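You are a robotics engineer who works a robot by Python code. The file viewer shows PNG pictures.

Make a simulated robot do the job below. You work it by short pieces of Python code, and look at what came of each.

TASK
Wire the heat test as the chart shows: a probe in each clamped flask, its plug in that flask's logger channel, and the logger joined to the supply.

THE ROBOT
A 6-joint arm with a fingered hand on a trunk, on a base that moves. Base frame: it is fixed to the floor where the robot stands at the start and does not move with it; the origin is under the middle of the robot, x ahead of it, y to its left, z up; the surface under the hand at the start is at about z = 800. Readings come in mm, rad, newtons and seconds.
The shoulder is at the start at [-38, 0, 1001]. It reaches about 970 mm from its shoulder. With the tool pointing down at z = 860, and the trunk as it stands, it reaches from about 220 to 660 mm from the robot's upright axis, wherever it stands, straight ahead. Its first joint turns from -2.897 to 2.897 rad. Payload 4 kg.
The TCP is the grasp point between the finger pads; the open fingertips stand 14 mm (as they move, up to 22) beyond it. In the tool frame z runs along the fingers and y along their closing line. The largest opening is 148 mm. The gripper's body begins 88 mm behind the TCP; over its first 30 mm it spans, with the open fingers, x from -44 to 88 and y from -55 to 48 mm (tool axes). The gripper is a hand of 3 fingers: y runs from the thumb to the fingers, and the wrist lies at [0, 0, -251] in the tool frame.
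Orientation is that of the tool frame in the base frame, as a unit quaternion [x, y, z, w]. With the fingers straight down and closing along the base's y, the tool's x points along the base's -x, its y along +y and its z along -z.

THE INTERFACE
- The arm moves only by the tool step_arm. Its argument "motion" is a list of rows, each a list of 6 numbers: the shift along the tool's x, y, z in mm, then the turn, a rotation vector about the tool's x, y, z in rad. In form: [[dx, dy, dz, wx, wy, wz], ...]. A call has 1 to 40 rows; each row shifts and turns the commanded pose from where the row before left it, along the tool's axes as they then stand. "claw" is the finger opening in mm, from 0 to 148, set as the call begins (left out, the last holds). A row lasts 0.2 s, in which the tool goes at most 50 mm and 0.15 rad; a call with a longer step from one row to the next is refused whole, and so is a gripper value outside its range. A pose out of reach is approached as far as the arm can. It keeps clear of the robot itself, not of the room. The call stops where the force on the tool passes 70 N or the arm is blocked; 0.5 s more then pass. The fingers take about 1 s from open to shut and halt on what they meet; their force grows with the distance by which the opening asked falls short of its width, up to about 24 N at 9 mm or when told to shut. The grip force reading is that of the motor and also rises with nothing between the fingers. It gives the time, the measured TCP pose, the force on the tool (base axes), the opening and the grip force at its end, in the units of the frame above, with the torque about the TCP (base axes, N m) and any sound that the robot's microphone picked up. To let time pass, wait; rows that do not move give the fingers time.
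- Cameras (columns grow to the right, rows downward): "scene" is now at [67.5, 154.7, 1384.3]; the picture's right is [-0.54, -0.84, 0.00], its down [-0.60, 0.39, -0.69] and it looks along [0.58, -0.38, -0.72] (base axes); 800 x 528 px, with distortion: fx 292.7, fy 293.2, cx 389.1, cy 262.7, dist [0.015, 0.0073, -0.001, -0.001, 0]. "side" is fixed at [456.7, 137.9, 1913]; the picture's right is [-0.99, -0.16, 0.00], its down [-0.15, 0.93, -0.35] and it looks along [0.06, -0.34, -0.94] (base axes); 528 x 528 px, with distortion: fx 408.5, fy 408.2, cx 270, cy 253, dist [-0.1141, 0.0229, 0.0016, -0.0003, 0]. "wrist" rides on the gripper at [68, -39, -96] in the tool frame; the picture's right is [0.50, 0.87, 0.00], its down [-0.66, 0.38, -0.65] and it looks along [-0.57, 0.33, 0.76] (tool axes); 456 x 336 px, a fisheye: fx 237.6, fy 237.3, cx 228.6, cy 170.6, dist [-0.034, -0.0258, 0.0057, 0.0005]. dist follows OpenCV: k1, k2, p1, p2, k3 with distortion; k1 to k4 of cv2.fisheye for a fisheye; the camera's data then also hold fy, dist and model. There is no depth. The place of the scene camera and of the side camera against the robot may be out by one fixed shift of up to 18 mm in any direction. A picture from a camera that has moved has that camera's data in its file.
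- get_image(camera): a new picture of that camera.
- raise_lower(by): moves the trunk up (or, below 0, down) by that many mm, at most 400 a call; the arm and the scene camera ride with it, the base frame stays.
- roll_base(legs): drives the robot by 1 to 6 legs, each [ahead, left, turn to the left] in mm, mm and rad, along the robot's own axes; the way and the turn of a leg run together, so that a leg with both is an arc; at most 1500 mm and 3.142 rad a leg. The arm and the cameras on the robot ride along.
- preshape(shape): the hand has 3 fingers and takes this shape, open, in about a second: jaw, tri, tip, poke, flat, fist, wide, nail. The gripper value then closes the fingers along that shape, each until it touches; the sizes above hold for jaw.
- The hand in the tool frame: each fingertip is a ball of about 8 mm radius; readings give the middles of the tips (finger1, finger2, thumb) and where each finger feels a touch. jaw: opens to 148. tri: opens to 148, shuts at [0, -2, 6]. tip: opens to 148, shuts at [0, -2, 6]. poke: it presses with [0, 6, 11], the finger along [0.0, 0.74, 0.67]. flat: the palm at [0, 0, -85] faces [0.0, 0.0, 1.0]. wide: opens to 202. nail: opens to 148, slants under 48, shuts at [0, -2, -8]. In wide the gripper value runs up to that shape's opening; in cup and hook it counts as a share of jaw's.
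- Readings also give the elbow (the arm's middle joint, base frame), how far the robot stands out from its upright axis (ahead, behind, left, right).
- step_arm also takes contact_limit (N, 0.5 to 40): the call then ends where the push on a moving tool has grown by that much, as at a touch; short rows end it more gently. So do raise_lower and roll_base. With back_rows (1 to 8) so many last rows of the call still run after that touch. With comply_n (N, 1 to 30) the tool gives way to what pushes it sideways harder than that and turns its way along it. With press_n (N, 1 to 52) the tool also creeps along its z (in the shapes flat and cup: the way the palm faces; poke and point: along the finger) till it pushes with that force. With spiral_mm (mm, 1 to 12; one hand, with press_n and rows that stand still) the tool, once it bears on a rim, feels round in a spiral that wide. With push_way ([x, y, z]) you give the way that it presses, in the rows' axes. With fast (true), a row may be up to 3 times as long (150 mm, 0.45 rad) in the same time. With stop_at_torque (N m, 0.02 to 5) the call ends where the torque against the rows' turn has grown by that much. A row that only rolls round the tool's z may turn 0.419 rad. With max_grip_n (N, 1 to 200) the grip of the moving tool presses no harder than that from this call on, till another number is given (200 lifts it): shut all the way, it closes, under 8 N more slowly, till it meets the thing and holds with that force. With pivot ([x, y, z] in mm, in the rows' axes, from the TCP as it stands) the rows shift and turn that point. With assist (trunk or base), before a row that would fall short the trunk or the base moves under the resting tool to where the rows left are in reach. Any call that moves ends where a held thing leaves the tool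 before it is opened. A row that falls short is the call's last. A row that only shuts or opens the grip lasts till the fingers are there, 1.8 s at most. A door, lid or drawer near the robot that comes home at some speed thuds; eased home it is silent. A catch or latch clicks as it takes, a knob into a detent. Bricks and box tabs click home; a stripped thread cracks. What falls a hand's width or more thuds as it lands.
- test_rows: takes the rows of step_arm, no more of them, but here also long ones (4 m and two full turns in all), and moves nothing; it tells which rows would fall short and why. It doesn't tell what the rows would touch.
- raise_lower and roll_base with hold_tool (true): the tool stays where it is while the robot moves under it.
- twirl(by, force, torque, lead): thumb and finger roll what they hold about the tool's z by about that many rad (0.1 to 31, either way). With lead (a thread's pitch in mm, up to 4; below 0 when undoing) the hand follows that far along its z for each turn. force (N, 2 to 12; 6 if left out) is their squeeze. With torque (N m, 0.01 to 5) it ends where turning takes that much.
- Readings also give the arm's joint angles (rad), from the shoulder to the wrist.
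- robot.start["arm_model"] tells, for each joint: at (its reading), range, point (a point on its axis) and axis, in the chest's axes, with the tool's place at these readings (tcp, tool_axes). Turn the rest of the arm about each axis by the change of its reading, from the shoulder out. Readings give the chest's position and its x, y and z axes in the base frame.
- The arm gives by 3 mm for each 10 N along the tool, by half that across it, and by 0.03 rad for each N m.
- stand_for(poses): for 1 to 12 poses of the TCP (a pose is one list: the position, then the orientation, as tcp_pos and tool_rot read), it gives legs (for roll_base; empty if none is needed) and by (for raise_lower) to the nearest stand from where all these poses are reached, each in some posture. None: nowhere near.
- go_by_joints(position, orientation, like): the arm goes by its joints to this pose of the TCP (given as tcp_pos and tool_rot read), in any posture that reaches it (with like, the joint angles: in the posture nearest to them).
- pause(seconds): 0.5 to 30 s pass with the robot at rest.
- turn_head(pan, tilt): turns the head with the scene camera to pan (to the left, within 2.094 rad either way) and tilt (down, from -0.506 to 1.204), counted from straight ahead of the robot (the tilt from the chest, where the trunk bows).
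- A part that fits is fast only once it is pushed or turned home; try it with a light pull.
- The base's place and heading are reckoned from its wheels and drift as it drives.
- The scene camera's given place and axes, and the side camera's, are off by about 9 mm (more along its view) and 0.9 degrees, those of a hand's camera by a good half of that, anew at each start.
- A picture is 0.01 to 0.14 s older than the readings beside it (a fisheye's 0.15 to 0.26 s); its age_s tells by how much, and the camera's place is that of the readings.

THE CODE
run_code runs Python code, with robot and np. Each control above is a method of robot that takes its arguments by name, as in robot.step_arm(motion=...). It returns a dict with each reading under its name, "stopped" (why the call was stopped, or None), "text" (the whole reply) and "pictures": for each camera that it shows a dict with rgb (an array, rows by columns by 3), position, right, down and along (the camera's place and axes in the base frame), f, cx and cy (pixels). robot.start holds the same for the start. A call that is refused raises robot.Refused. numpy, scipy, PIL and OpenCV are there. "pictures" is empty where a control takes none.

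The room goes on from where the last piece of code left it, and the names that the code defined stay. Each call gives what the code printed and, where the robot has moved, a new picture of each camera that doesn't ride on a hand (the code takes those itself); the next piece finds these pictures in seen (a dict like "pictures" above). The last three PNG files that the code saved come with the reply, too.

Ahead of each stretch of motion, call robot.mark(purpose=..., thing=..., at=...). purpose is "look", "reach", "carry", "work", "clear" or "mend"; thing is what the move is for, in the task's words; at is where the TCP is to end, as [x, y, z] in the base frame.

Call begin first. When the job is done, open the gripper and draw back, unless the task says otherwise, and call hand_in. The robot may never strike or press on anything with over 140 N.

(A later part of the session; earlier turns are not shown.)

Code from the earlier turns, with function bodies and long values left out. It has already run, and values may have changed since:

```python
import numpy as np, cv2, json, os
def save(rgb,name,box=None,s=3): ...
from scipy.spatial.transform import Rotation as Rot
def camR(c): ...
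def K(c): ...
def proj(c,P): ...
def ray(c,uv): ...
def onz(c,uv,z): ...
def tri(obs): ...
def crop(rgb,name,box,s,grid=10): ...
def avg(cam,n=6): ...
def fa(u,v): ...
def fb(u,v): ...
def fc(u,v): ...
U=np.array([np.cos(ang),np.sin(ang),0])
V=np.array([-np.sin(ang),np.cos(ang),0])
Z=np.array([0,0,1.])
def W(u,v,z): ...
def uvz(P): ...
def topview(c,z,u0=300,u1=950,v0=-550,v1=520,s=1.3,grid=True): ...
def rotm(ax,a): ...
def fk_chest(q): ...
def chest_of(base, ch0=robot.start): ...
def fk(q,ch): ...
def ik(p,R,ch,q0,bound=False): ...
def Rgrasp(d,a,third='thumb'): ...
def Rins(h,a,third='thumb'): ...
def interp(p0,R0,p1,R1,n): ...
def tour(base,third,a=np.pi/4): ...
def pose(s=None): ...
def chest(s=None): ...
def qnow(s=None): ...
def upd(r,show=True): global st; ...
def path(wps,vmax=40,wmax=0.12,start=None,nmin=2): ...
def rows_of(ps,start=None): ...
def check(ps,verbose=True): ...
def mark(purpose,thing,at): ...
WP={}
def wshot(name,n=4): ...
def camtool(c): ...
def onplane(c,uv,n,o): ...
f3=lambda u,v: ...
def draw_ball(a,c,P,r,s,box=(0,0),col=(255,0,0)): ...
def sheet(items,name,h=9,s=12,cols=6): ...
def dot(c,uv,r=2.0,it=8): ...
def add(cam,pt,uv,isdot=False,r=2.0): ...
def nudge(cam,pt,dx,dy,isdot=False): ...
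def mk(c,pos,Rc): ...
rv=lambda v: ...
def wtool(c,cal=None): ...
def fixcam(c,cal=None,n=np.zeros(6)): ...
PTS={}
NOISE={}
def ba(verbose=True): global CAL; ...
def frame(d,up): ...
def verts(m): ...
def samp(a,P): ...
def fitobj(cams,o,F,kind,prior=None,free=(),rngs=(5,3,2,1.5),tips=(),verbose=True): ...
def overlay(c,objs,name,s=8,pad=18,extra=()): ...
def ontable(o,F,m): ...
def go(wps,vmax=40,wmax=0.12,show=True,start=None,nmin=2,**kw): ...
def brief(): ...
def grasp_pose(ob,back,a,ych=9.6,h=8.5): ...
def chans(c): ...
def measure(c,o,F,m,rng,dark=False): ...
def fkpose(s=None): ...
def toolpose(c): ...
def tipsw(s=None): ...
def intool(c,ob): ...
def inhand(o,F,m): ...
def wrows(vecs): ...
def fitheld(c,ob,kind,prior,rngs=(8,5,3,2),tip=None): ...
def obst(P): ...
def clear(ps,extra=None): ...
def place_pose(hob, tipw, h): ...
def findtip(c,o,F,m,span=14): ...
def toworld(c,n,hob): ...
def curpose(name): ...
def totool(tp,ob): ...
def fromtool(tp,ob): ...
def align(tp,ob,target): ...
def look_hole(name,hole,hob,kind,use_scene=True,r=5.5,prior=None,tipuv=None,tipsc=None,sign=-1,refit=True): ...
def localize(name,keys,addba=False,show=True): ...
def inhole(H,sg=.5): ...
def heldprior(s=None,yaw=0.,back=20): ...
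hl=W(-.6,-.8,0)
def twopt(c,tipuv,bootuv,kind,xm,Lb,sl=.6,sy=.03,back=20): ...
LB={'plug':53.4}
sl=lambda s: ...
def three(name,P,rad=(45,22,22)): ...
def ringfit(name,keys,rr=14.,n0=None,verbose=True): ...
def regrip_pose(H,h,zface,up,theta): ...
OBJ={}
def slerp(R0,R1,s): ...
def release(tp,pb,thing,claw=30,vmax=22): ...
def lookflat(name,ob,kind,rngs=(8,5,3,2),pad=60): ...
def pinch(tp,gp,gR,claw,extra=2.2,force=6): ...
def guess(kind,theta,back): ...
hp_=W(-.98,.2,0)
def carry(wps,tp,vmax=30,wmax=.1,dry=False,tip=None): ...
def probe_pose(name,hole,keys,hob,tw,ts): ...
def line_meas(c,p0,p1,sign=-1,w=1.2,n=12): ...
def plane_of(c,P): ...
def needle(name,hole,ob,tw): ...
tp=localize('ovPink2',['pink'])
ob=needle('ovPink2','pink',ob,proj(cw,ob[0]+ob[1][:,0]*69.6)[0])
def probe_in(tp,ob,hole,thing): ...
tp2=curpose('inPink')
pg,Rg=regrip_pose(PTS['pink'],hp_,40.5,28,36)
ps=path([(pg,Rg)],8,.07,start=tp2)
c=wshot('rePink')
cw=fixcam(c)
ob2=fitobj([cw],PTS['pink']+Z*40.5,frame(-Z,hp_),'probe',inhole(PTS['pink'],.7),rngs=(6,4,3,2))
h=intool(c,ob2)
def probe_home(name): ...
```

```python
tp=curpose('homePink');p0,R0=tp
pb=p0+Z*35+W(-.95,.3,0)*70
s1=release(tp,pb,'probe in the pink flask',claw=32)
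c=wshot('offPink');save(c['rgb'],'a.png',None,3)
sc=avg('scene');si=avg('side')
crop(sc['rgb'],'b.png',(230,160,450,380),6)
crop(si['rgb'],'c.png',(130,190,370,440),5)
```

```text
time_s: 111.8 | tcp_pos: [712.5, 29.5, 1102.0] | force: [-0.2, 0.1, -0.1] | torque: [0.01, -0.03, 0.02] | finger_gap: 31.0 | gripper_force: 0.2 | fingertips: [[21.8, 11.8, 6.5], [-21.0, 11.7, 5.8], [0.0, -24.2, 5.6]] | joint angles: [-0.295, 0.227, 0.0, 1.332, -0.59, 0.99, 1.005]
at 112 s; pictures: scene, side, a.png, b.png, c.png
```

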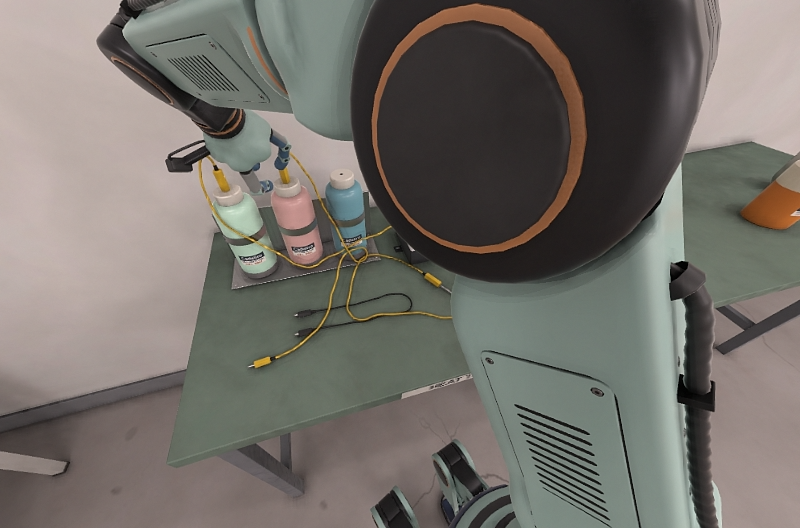

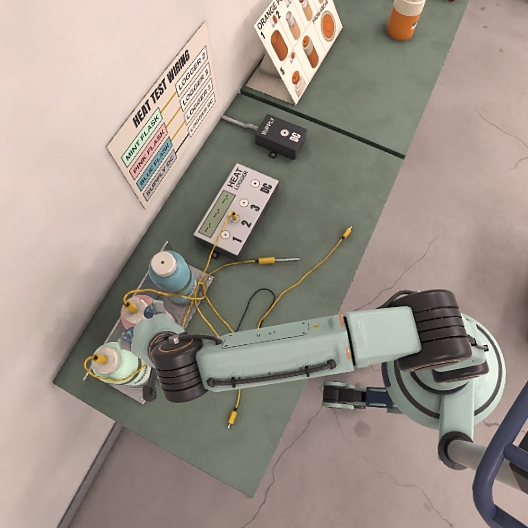

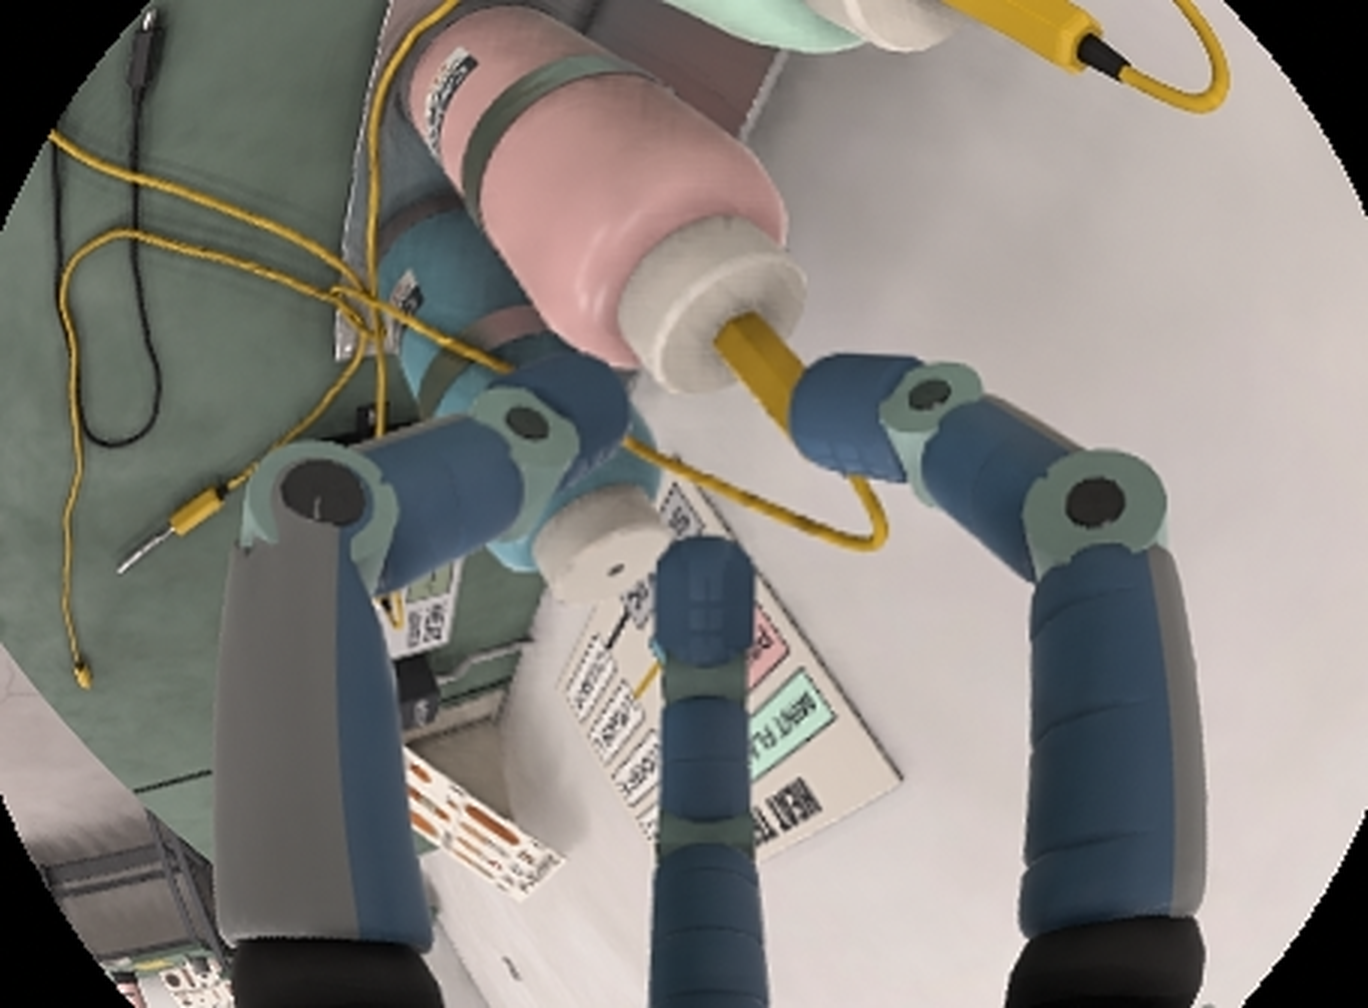

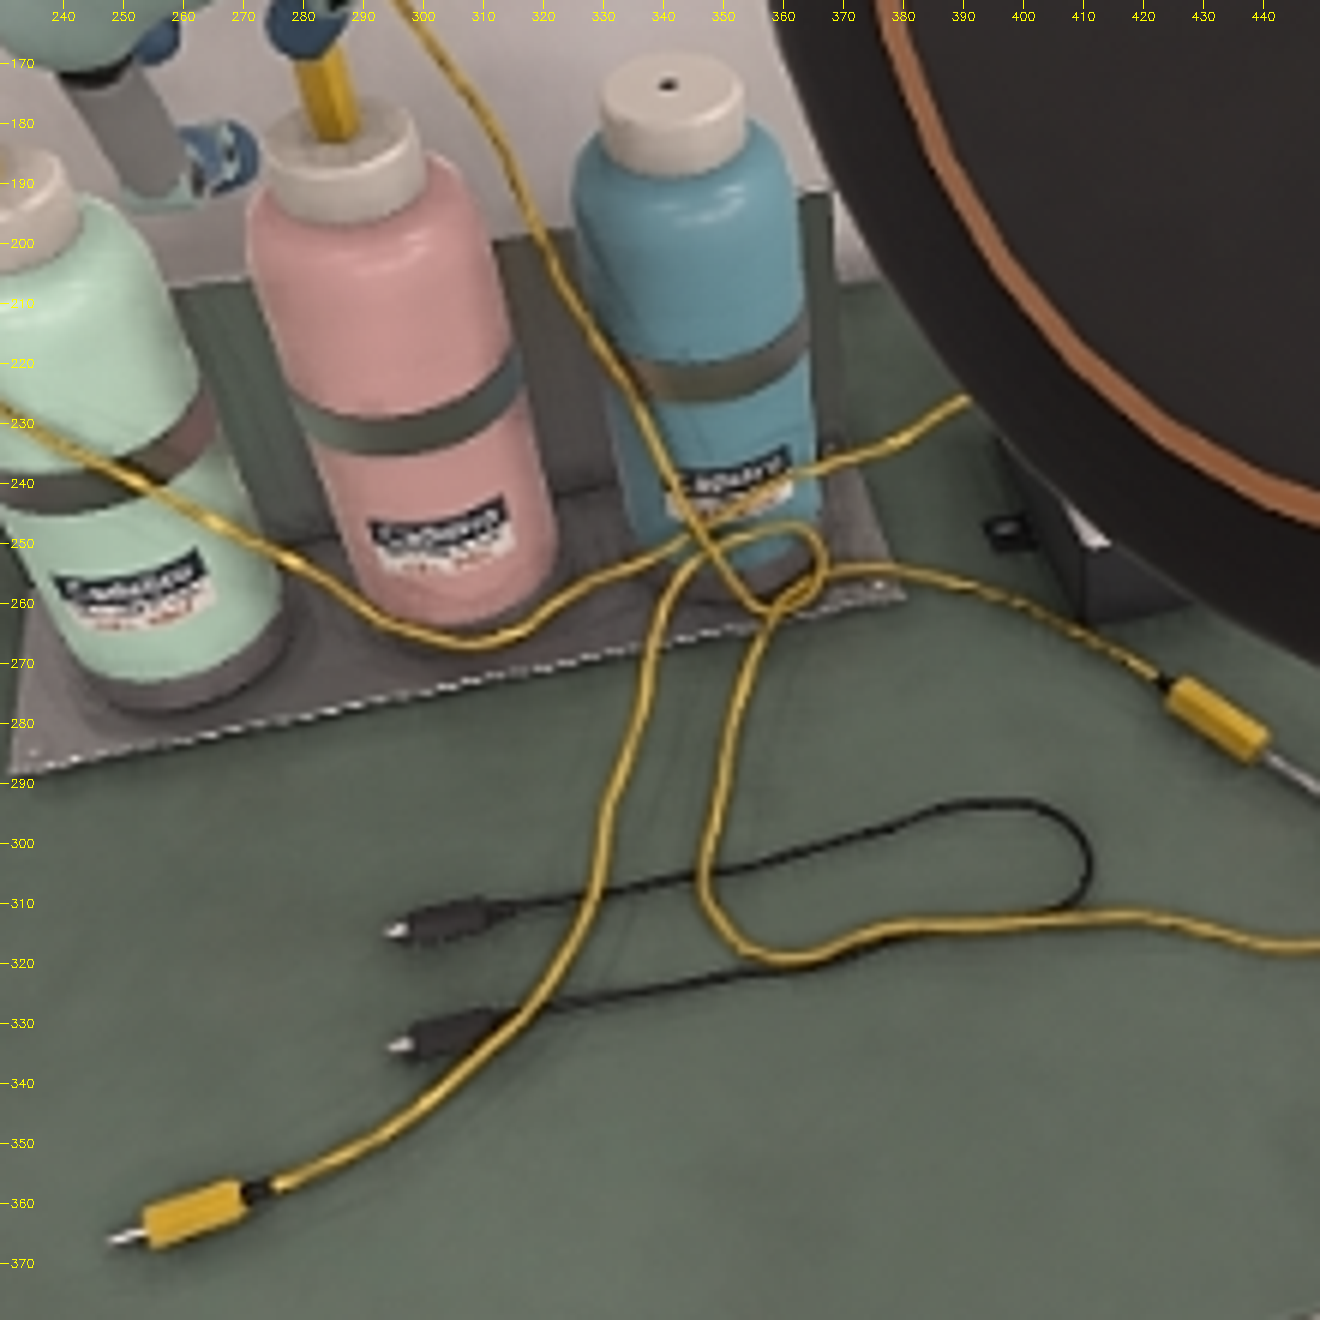

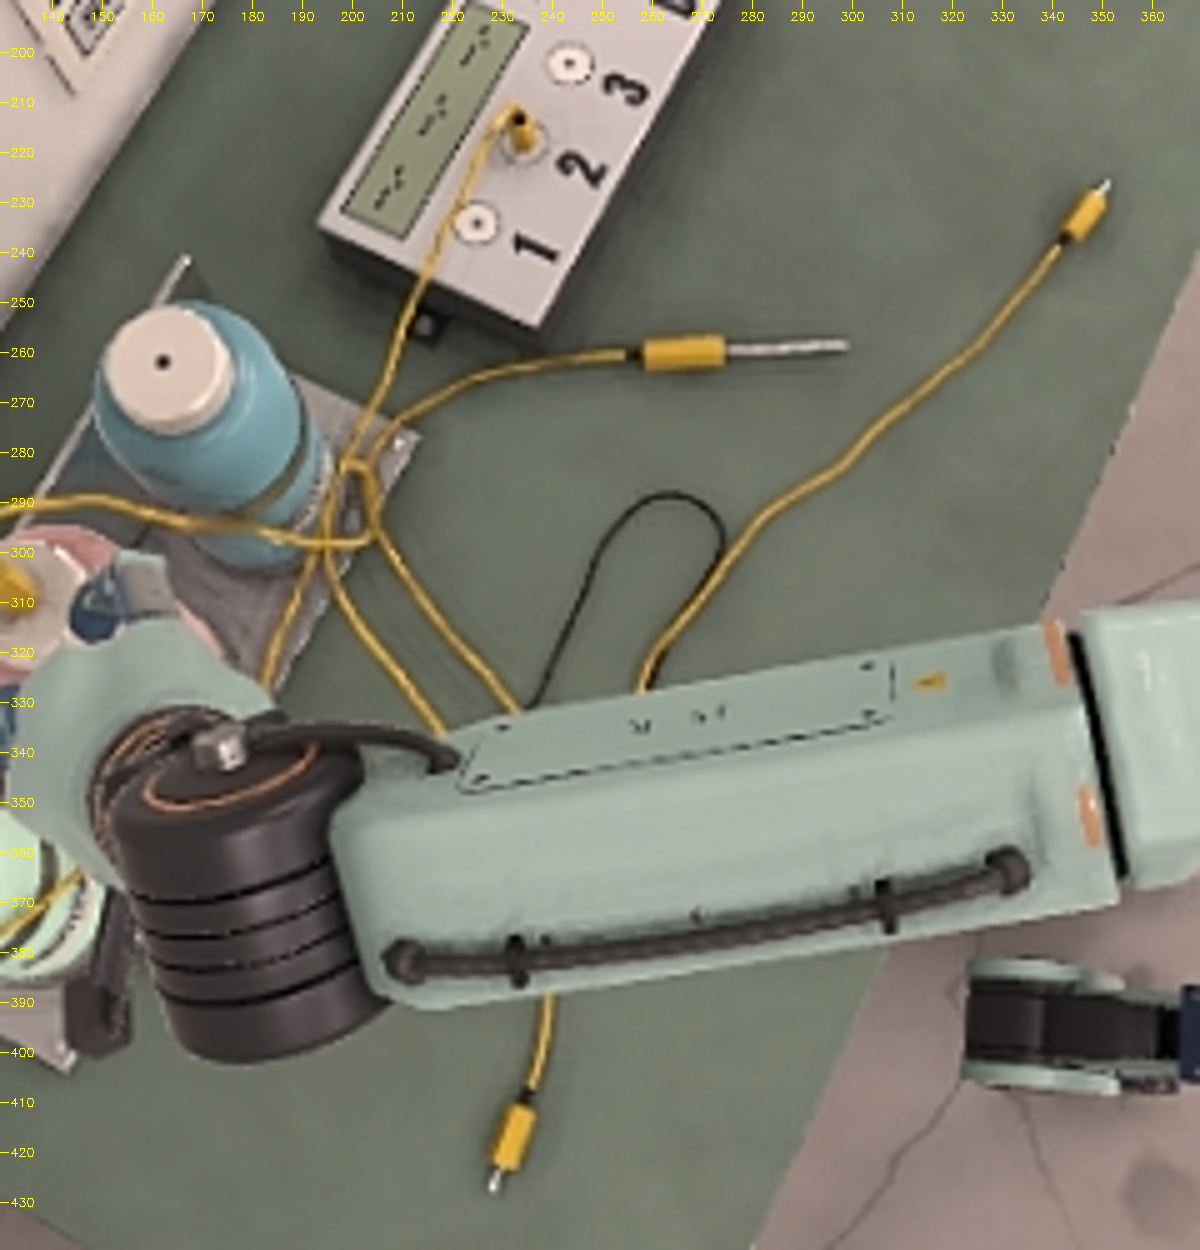

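```python
cams=[fixcam(si,None,NOISE['SI']),fixcam(sc)]
a=onz(cams[0],(130+503/5-.5,190+1166/5-.5),806.5);b=onz(cams[0],(130+522/5-.5,190+1106/5-.5),806.5)
OBJ['Bplug']=fitobj(cams,a,frame(a-b,Z),'plug',ontable,rngs=(3,2,1.5));print(uvz(OBJ['Bplug'][0]),uvz(OBJ['Bplug'][1][:,0]))
a=onz(cams[0],(130+724/5-.5,190+351/5-.5),808);b=onz(cams[0],(130+644/5-.5,190+354/5-.5),808)
OBJ['Cprobe']=fitobj(cams,a,frame(a-b,Z),'probe',ontable,rngs=(3,2,1.5));print(uvz(OBJ['Cprobe'][0]),uvz(OBJ['Cprobe'][1][:,0]))
tp=curpose('offPink');p0,R0=tp
gp,gR=grasp_pose(OBJ['Bplug'],20,55,ych=8.2,h=8.5)
wps=[(W(560,280,1040),slerp(R0,gR,.45)),(gp+Z*75+U*15,slerp(R0,gR,.97)),(gp+Z*14,gR)]
ps=path(wps,42,.135,start=tp);qs=check(ps);clear(ps);clear([(gp,gR)]);print(np.degrees(Rot.from_matrix(R0.T@gR).as_rotvec()))
```

```text
plug n [11, 14] rms 0.76 o [543.53 194.03 806.54] d [20.8 97.8 -0. ] up [ 0. -0.  1.] {}
[460.62 347.7  806.54] [-0.09  1.   -0.  ]
probe n [17, 19] rms 0.58 o [ 501.49 -249.2   807.97] d [-97.9 -20.6  -0. ] up [-0. -0.  1.] {}
[553.07 -87.82 807.97] [-0.87 -0.49 -0.  ]
rows 18 qend [-0.01  0.45  2.08  1.49  0.93  0.51] err 0.000 margin [2.57 1.61 0.48 1.37 0.92 1.82] min|q5| 0.93 maxdq [0.03 0.07 0.09 0.19 0.03 0.15]
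clear {'palm': (40, 'table', 17), 'cuff': (88, 'table', 17), 'wrist': (116, 'table', 17), 'cam': (103, 'table', 17), 'k1': (25, 'table', 17), 'k2': (25, 'table', 17), 'kt': (84, 'table', 17)}
clear {'palm': (26, 'table', 0), 'cuff': (74, 'table', 0), 'wrist': (102, 'table', 0), 'cam': (89, 'table', 0), 'k1': (11, 'table', 0), 'k2': (11, 'table', 0), 'kt': (70, 'table', 0)}
[77.53 13.03 79.64]
at 112 s; pictures: none, as the robot has not moved
```

```python
mark('reach','plug of the pink flask probe',gp)
go(wps,42,.135,start=tp,claw=24)
oP=lookflat('hovBp',OBJ['Bplug'],'plug',pad=50)
gp,gR=grasp_pose(oP,20,55,ych=8.2,h=8.5);tp=curpose('hovBp');print(gp-tp[0],np.degrees(Rot.from_matrix(gR@tp[1].T).as_rotvec()))
```

```text
time_s: 115.9 | tcp_pos: [539.0, 175.2, 835.7] | force: [-0.4, 0.0, -0.1] | torque: [0.03, 0.01, -0.01] | finger_gap: 24.7 | gripper_force: 0.2 | fingertips: [[16.7, 9.7, 6.3], [-17.3, 10.1, 5.1], [-0.4, -20.2, 6.0]] | joint angles: [-0.019, 0.442, 0.0, 2.08, 1.487, 0.929, 0.529]
  off [-0.23  1.34  2.75] [ 0.27  0.28 -0.25]
plug n [31] rms 0.85 o [540.87 191.86 806.52] d [17.1 98.5 -0.1] up [0. 0. 1.] {}
moved [-1.89 -2.86 -0.02]
[ -1.94  -2.72 -16.4 ] [-0.25 -0.31  2.4 ]
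at 116 s; pictures: scene, side, a.png
```

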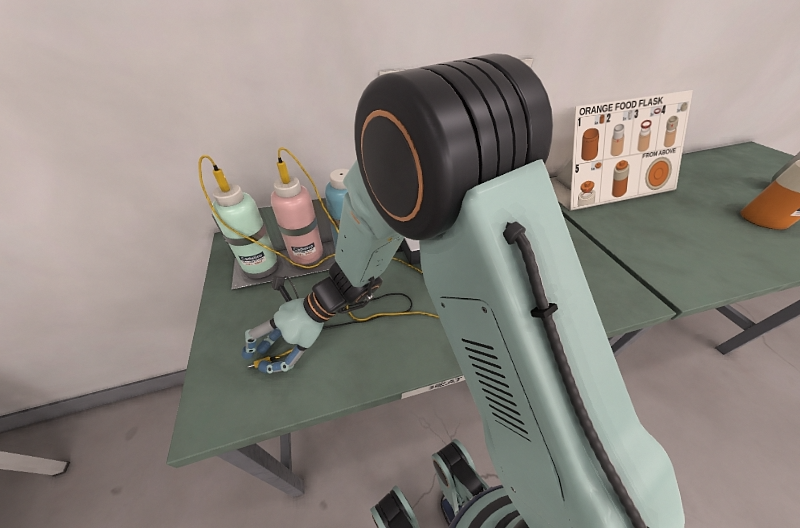

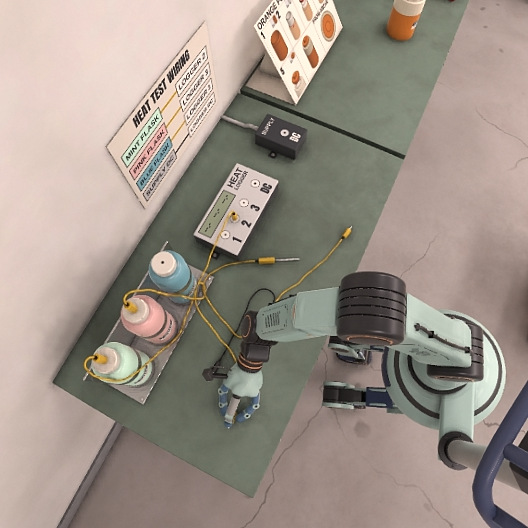

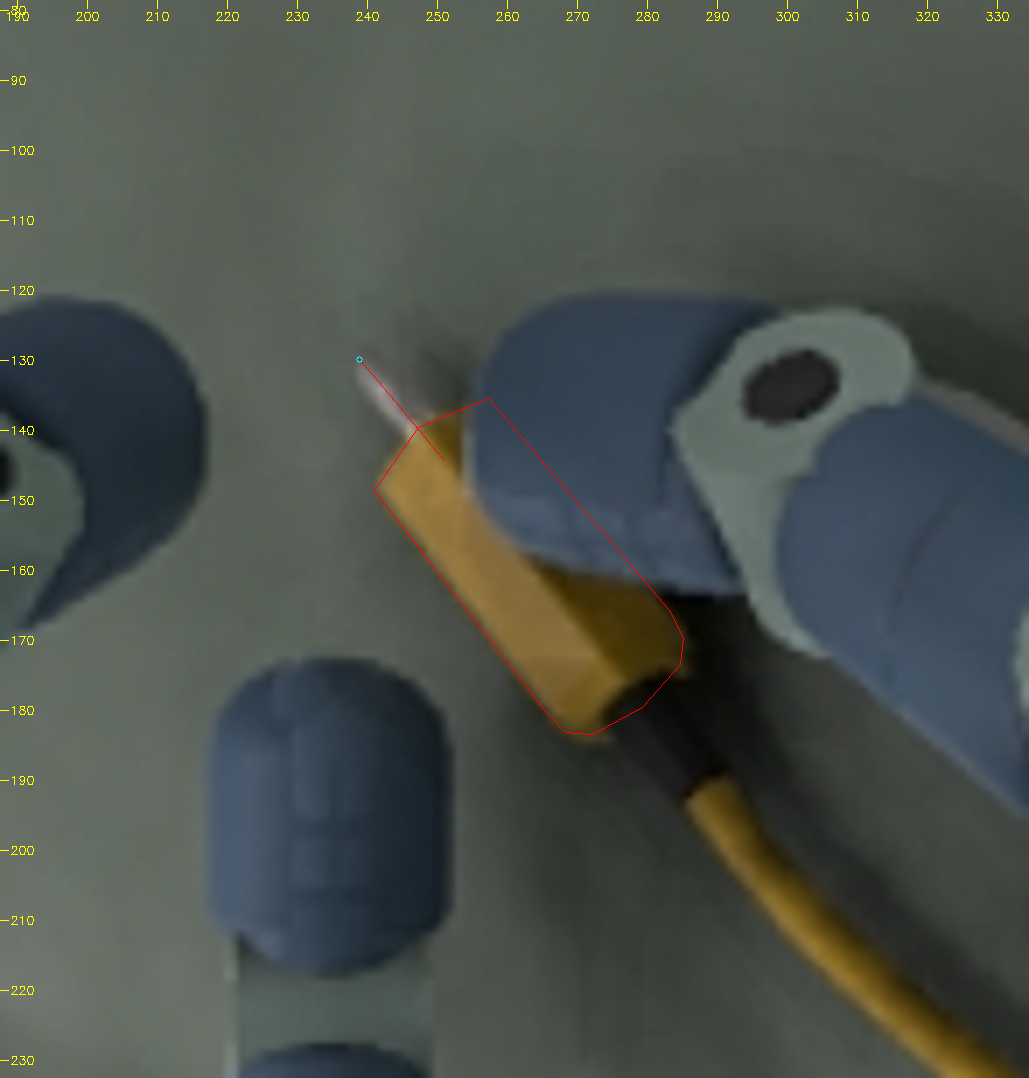

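```python
pinch(tp,gp,gR,24,extra=2.5)
c=wshot('gripBp');crop(c['rgb'],'a.png',(180,90,310,215),8)
tp=curpose('gripBp');p0,R0=tp
hP=guess('plug',50,20)
p1,R1=place_pose(hP,PTS['L3']+Z*14,hl)
wps=[(p0+Z*30,R0),(W(490,250,930),slerp(R0,R1,.25)),(W(520,60,975),slerp(R0,R1,.62)),(W(610,-130,950),slerp(R0,R1,.92)),(p1-U*18+Z*14,R1),(p1,R1)]
qs=carry(wps,tp,30,.11,dry=True,tip=hP[0]+hP[1][:,0]*14);print(qs[::3]);print(np.degrees(Rot.from_matrix(R1@R0.T).as_rotvec()))
```

```text
time_s: 118.2 | tcp_pos: [537.6, 172.5, 819.9] | force: [0.1, 0.5, 1.3] | torque: [0.0, -0.01, -0.01] | finger_gap: 24.7 | gripper_force: 0.0 | fingertips: [[17.2, 8.4, 6.1], [-16.9, 8.4, 6.3], [-0.4, -20.2, 6.0]] | touch: [[19.8, 15.4, 10.1], [-20.3, 16.1, 10.7], -] | joint angles: [-0.009, 0.487, 0.0, 2.058, 1.459, 0.944, 0.492] | stopped in row 9: the force on the tool changed by as much as was asked; the commanded pose now lies on the row's line, as far along as the tool got
time_s: 119.9 | tcp_pos: [537.3, 172.7, 817.7] | force: [0.1, 1.3, 2.2] | mean force: [-0.13, 0.69, 2.46] | torque: [0.04, 0.01, -0.02] | finger_gap: 8.9 | gripper_force: 6.0 | fingertips: [[13.1, 6.2, 5.0], [-10.9, 4.0, 5.0], [-0.3, -6.1, 4.1]] | touch: [[7.8, 9.0, 6.0], [-5.9, 6.2, 6.3], [0.4, -1.1, 8.4]] | joint angles: [-0.01, 0.494, 0.0, 2.058, 1.464, 0.942, 0.485]
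rows 32 qend [ 0.93  0.71  1.34  1.12  1.26 -2.08] err 0.000 margin [1.91 1.35 0.5  1.4  0.74 0.9 ] min|q5| 0.94 maxdq [0.06 0.08 0.11 0.09 0.03 0.16]
clear {'palm': (66, 'logger', 28), 'cuff': (116, 'table', 0), 'wrist': (142, 'blue', 2), 'cam': (88, 'logger', 28), 'k1': (53, 'table', 0), 'k2': (52, 'table', 0), 'kt': (30, 'logger', 28), 'tip': (16, 'logger', 28)}
[[-0.01  0.49  2.06  1.46  0.94  0.48]
 [-0.01  0.44  2.07  1.43  0.95  0.53]
 [ 0.03  0.29  2.04  1.23  0.96  0.56]
 [ 0.08  0.21  2.01  1.07  0.96  0.4 ]
 [ 0.16  0.13  2.01  0.95  0.97  0.15]
 [ 0.29  0.04  2.04  0.89  0.98 -0.18]
 [ 0.46  0.01  2.06  0.89  1.01 -0.6 ]
 [ 0.63  0.06  2.04  0.94  1.04 -1.08]
 [ 0.79  0.19  1.94  1.03  1.1  -1.56]
 [ 0.9   0.38  1.74  1.09  1.19 -1.93]
 [ 0.95  0.62  1.44  1.11  1.27 -2.1 ]]
[ -66.27 -105.94   88.82]
at 120 s; pictures: scene, side, a.png
```

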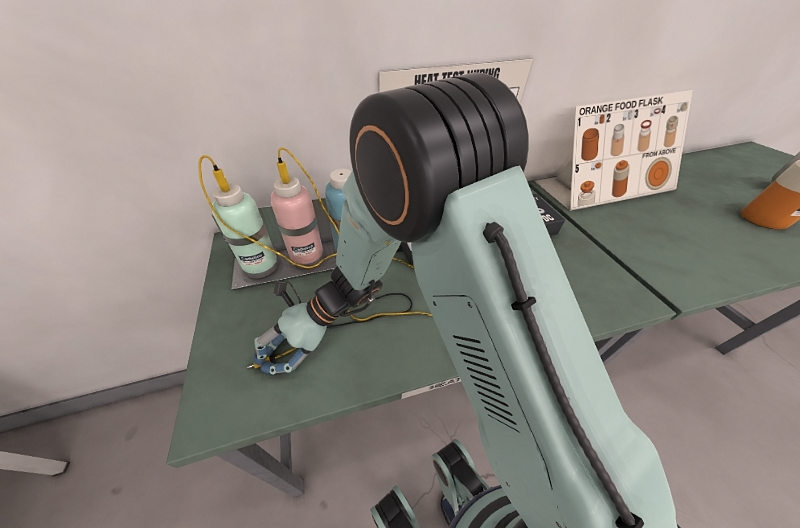

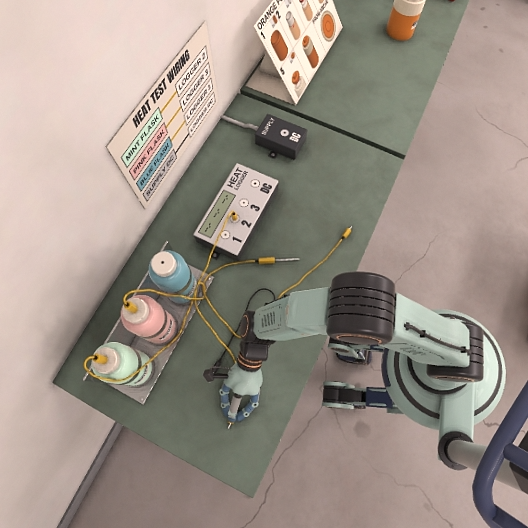

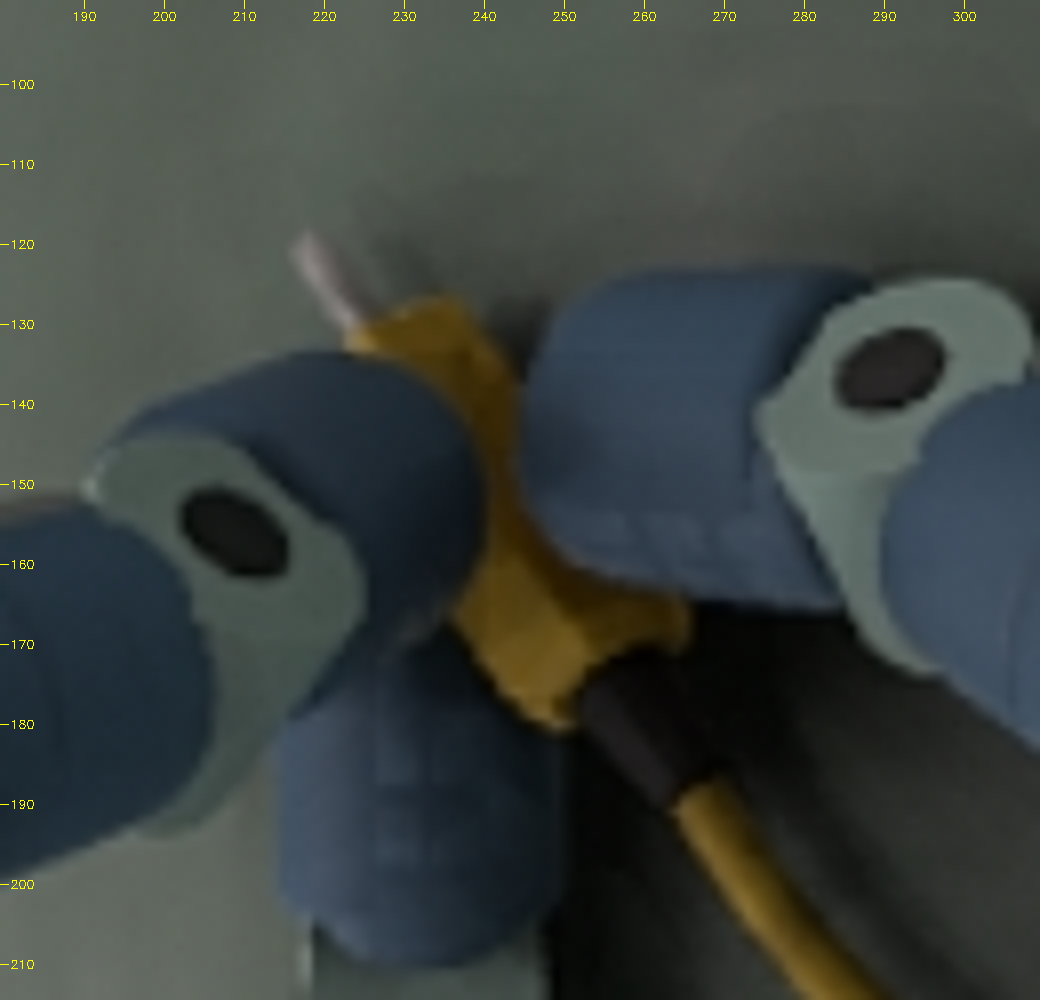

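```python
mark('carry','plug to logger channel 3',p1)
wps=[(p0+Z*30,R0),(W(490,250,925),slerp(R0,R1,.25)),(W(530,70,960),slerp(R0,R1,.62)),(W(620,-110,935),slerp(R0,R1,.95))]
carry(wps,tp,28,.11);s1=wps[-1]
c=wshot('midB');save(c['rgb'],'a.png',None,3)
sc=avg('scene');crop(sc['rgb'],'b.png',(260,140,490,340),6);
```

```text
time_s: 126.2 | tcp_pos: [556.4, -291.1, 935.0] | force: [-0.6, -0.8, -1.2] | torque: [0.02, 0.01, -0.01] | finger_gap: 8.2 | gripper_force: 6.0 | fingertips: [[10.3, 5.4, 3.2], [-9.9, 3.8, 4.0], [0.1, -3.9, 3.7]] | touch: [[5.0, 5.5, 9.4], -, -] | joint angles: [0.86, 0.391, 0.0, 1.78, 1.147, 1.141, -2.035]
at 126 s; pictures: scene, side, a.png, b.png
```

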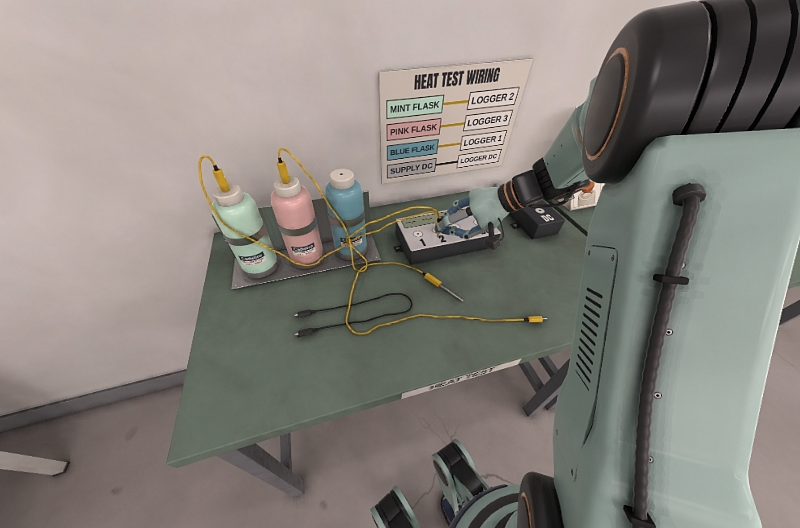

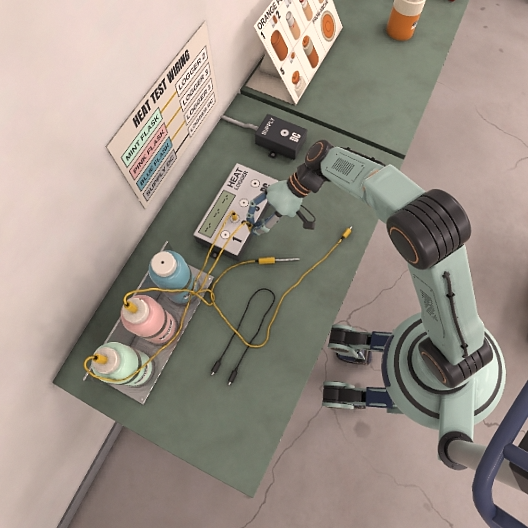

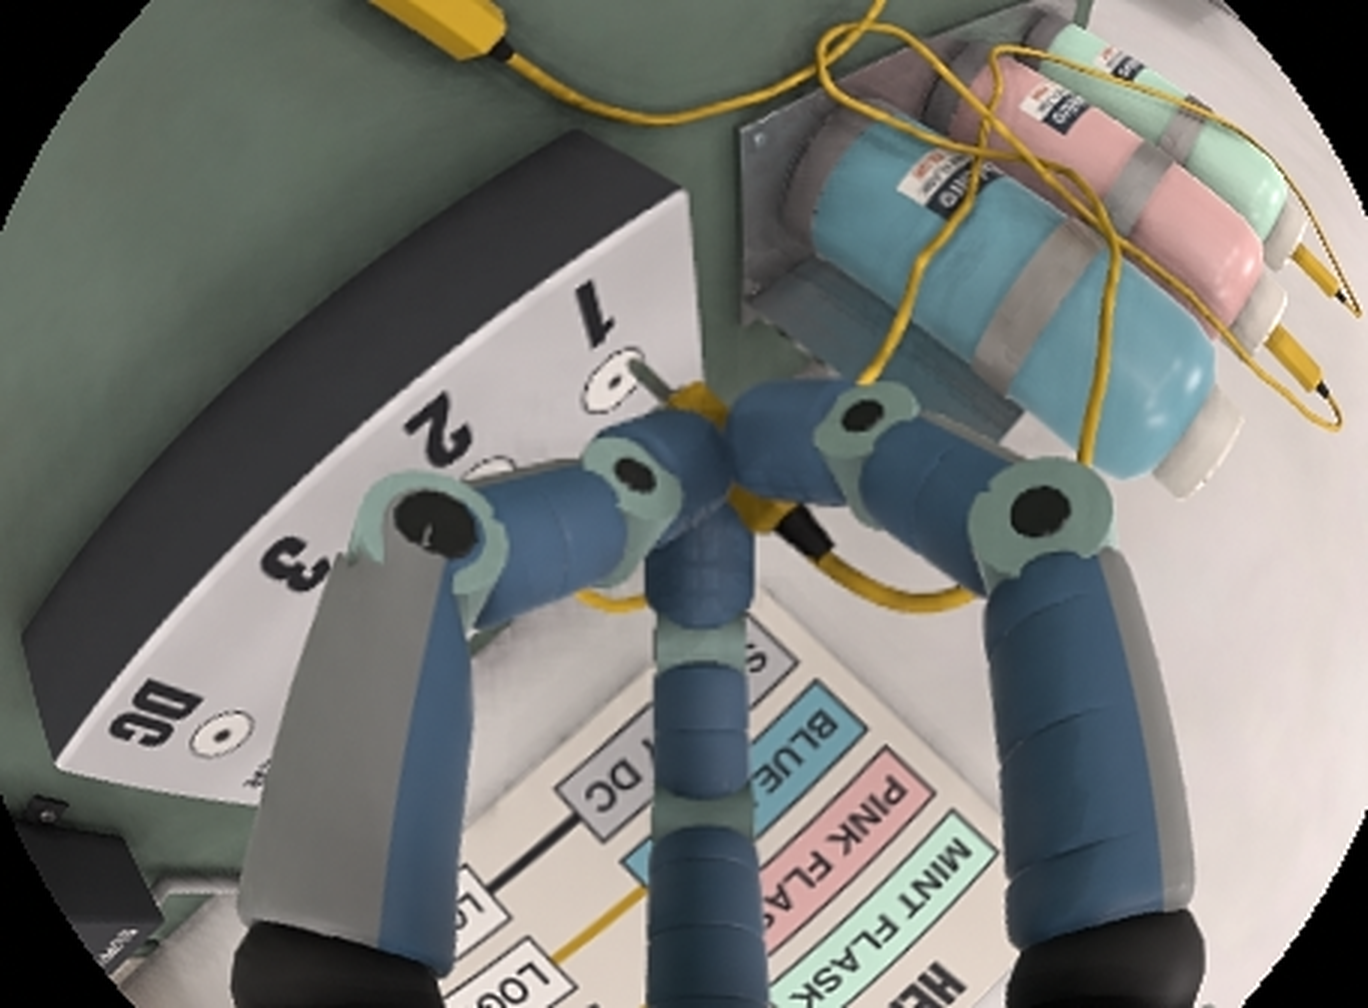

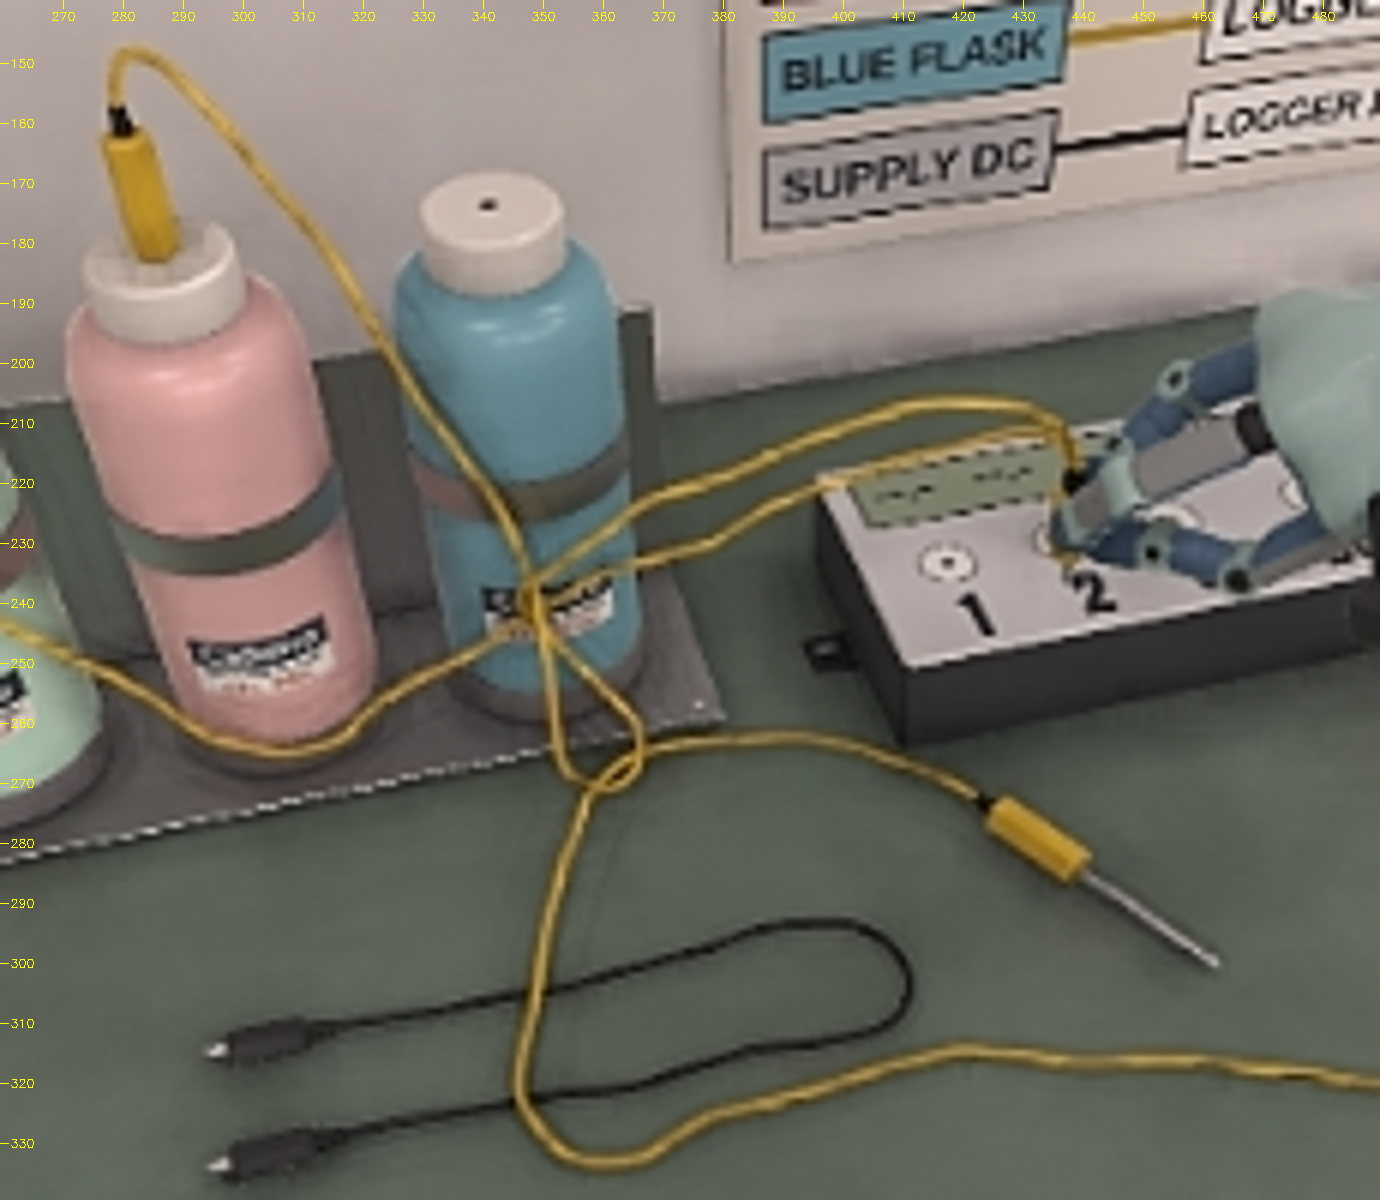

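```python
hP=twopt(WP['midB'],f3(630,361),f3(824,550),'plug',.2,LB['plug'])
tp=curpose('midB')
p1,R1=place_pose(hP,PTS['L3']+Z*11,hl)
mark('carry','plug to logger channel 3',p1)
wps=[(p1-U*22+V*6+Z*20,R1),(p1,R1)]
ps=path(wps,16,.08,start=tp);check(ps);clear(ps,hP[0]+hP[1][:,0]*14);print(uvz(p1))
go(wps,16,.08,start=tp,claw=0,max_grip_n=8.5)
c=three('ovL3',PTS['L3']+Z*20)
crop(c['rgb'],'c.png',(175,85,295,205),9);
```

```text
in-plane length 52.7 tip [ -0.34 -16.84  32.37] d [-0.01 -0.78  0.62] theta 51.5
rows 11 qend [ 0.93  0.72  1.34  1.15  1.27 -2.09] err 0.000 margin [1.91 1.34 0.79 1.71 0.73 0.88] min|q5| 1.14 maxdq [0.02 0.04 0.06 0.   0.02 0.02]
clear {'palm': (58, 'logger', 10), 'cuff': (114, 'logger', 10), 'wrist': (162, 'logger', 10), 'cam': (84, 'logger', 10), 'k1': (79, 'logger', 10), 'k2': (78, 'logger', 10), 'kt': (22, 'logger', 10), 'tip': (13, 'logger', 10)}
[ 690.77 -201.83  899.35]
time_s: 128.8 | tcp_pos: [600.5, -396.7, 899.5] | force: [0.4, 0.4, -0.1] | torque: [0.01, -0.02, 0.02] | finger_gap: 6.5 | gripper_force: 8.7 | fingertips: [[10.3, 5.4, 3.2], [-10.3, 5.3, 5.2], [0.0, -2.7, 4.3]] | touch: [[7.3, 6.9, 9.7], [-4.6, 4.9, 8.7], -] | joint angles: [0.927, 0.714, 0.0, 1.351, 1.148, 1.262, -2.087]
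  off [1.71 2.49 0.15] [-0.11  0.06 -0.13]
at 129 s; pictures: scene, side, a.png, b.png, c.png
```

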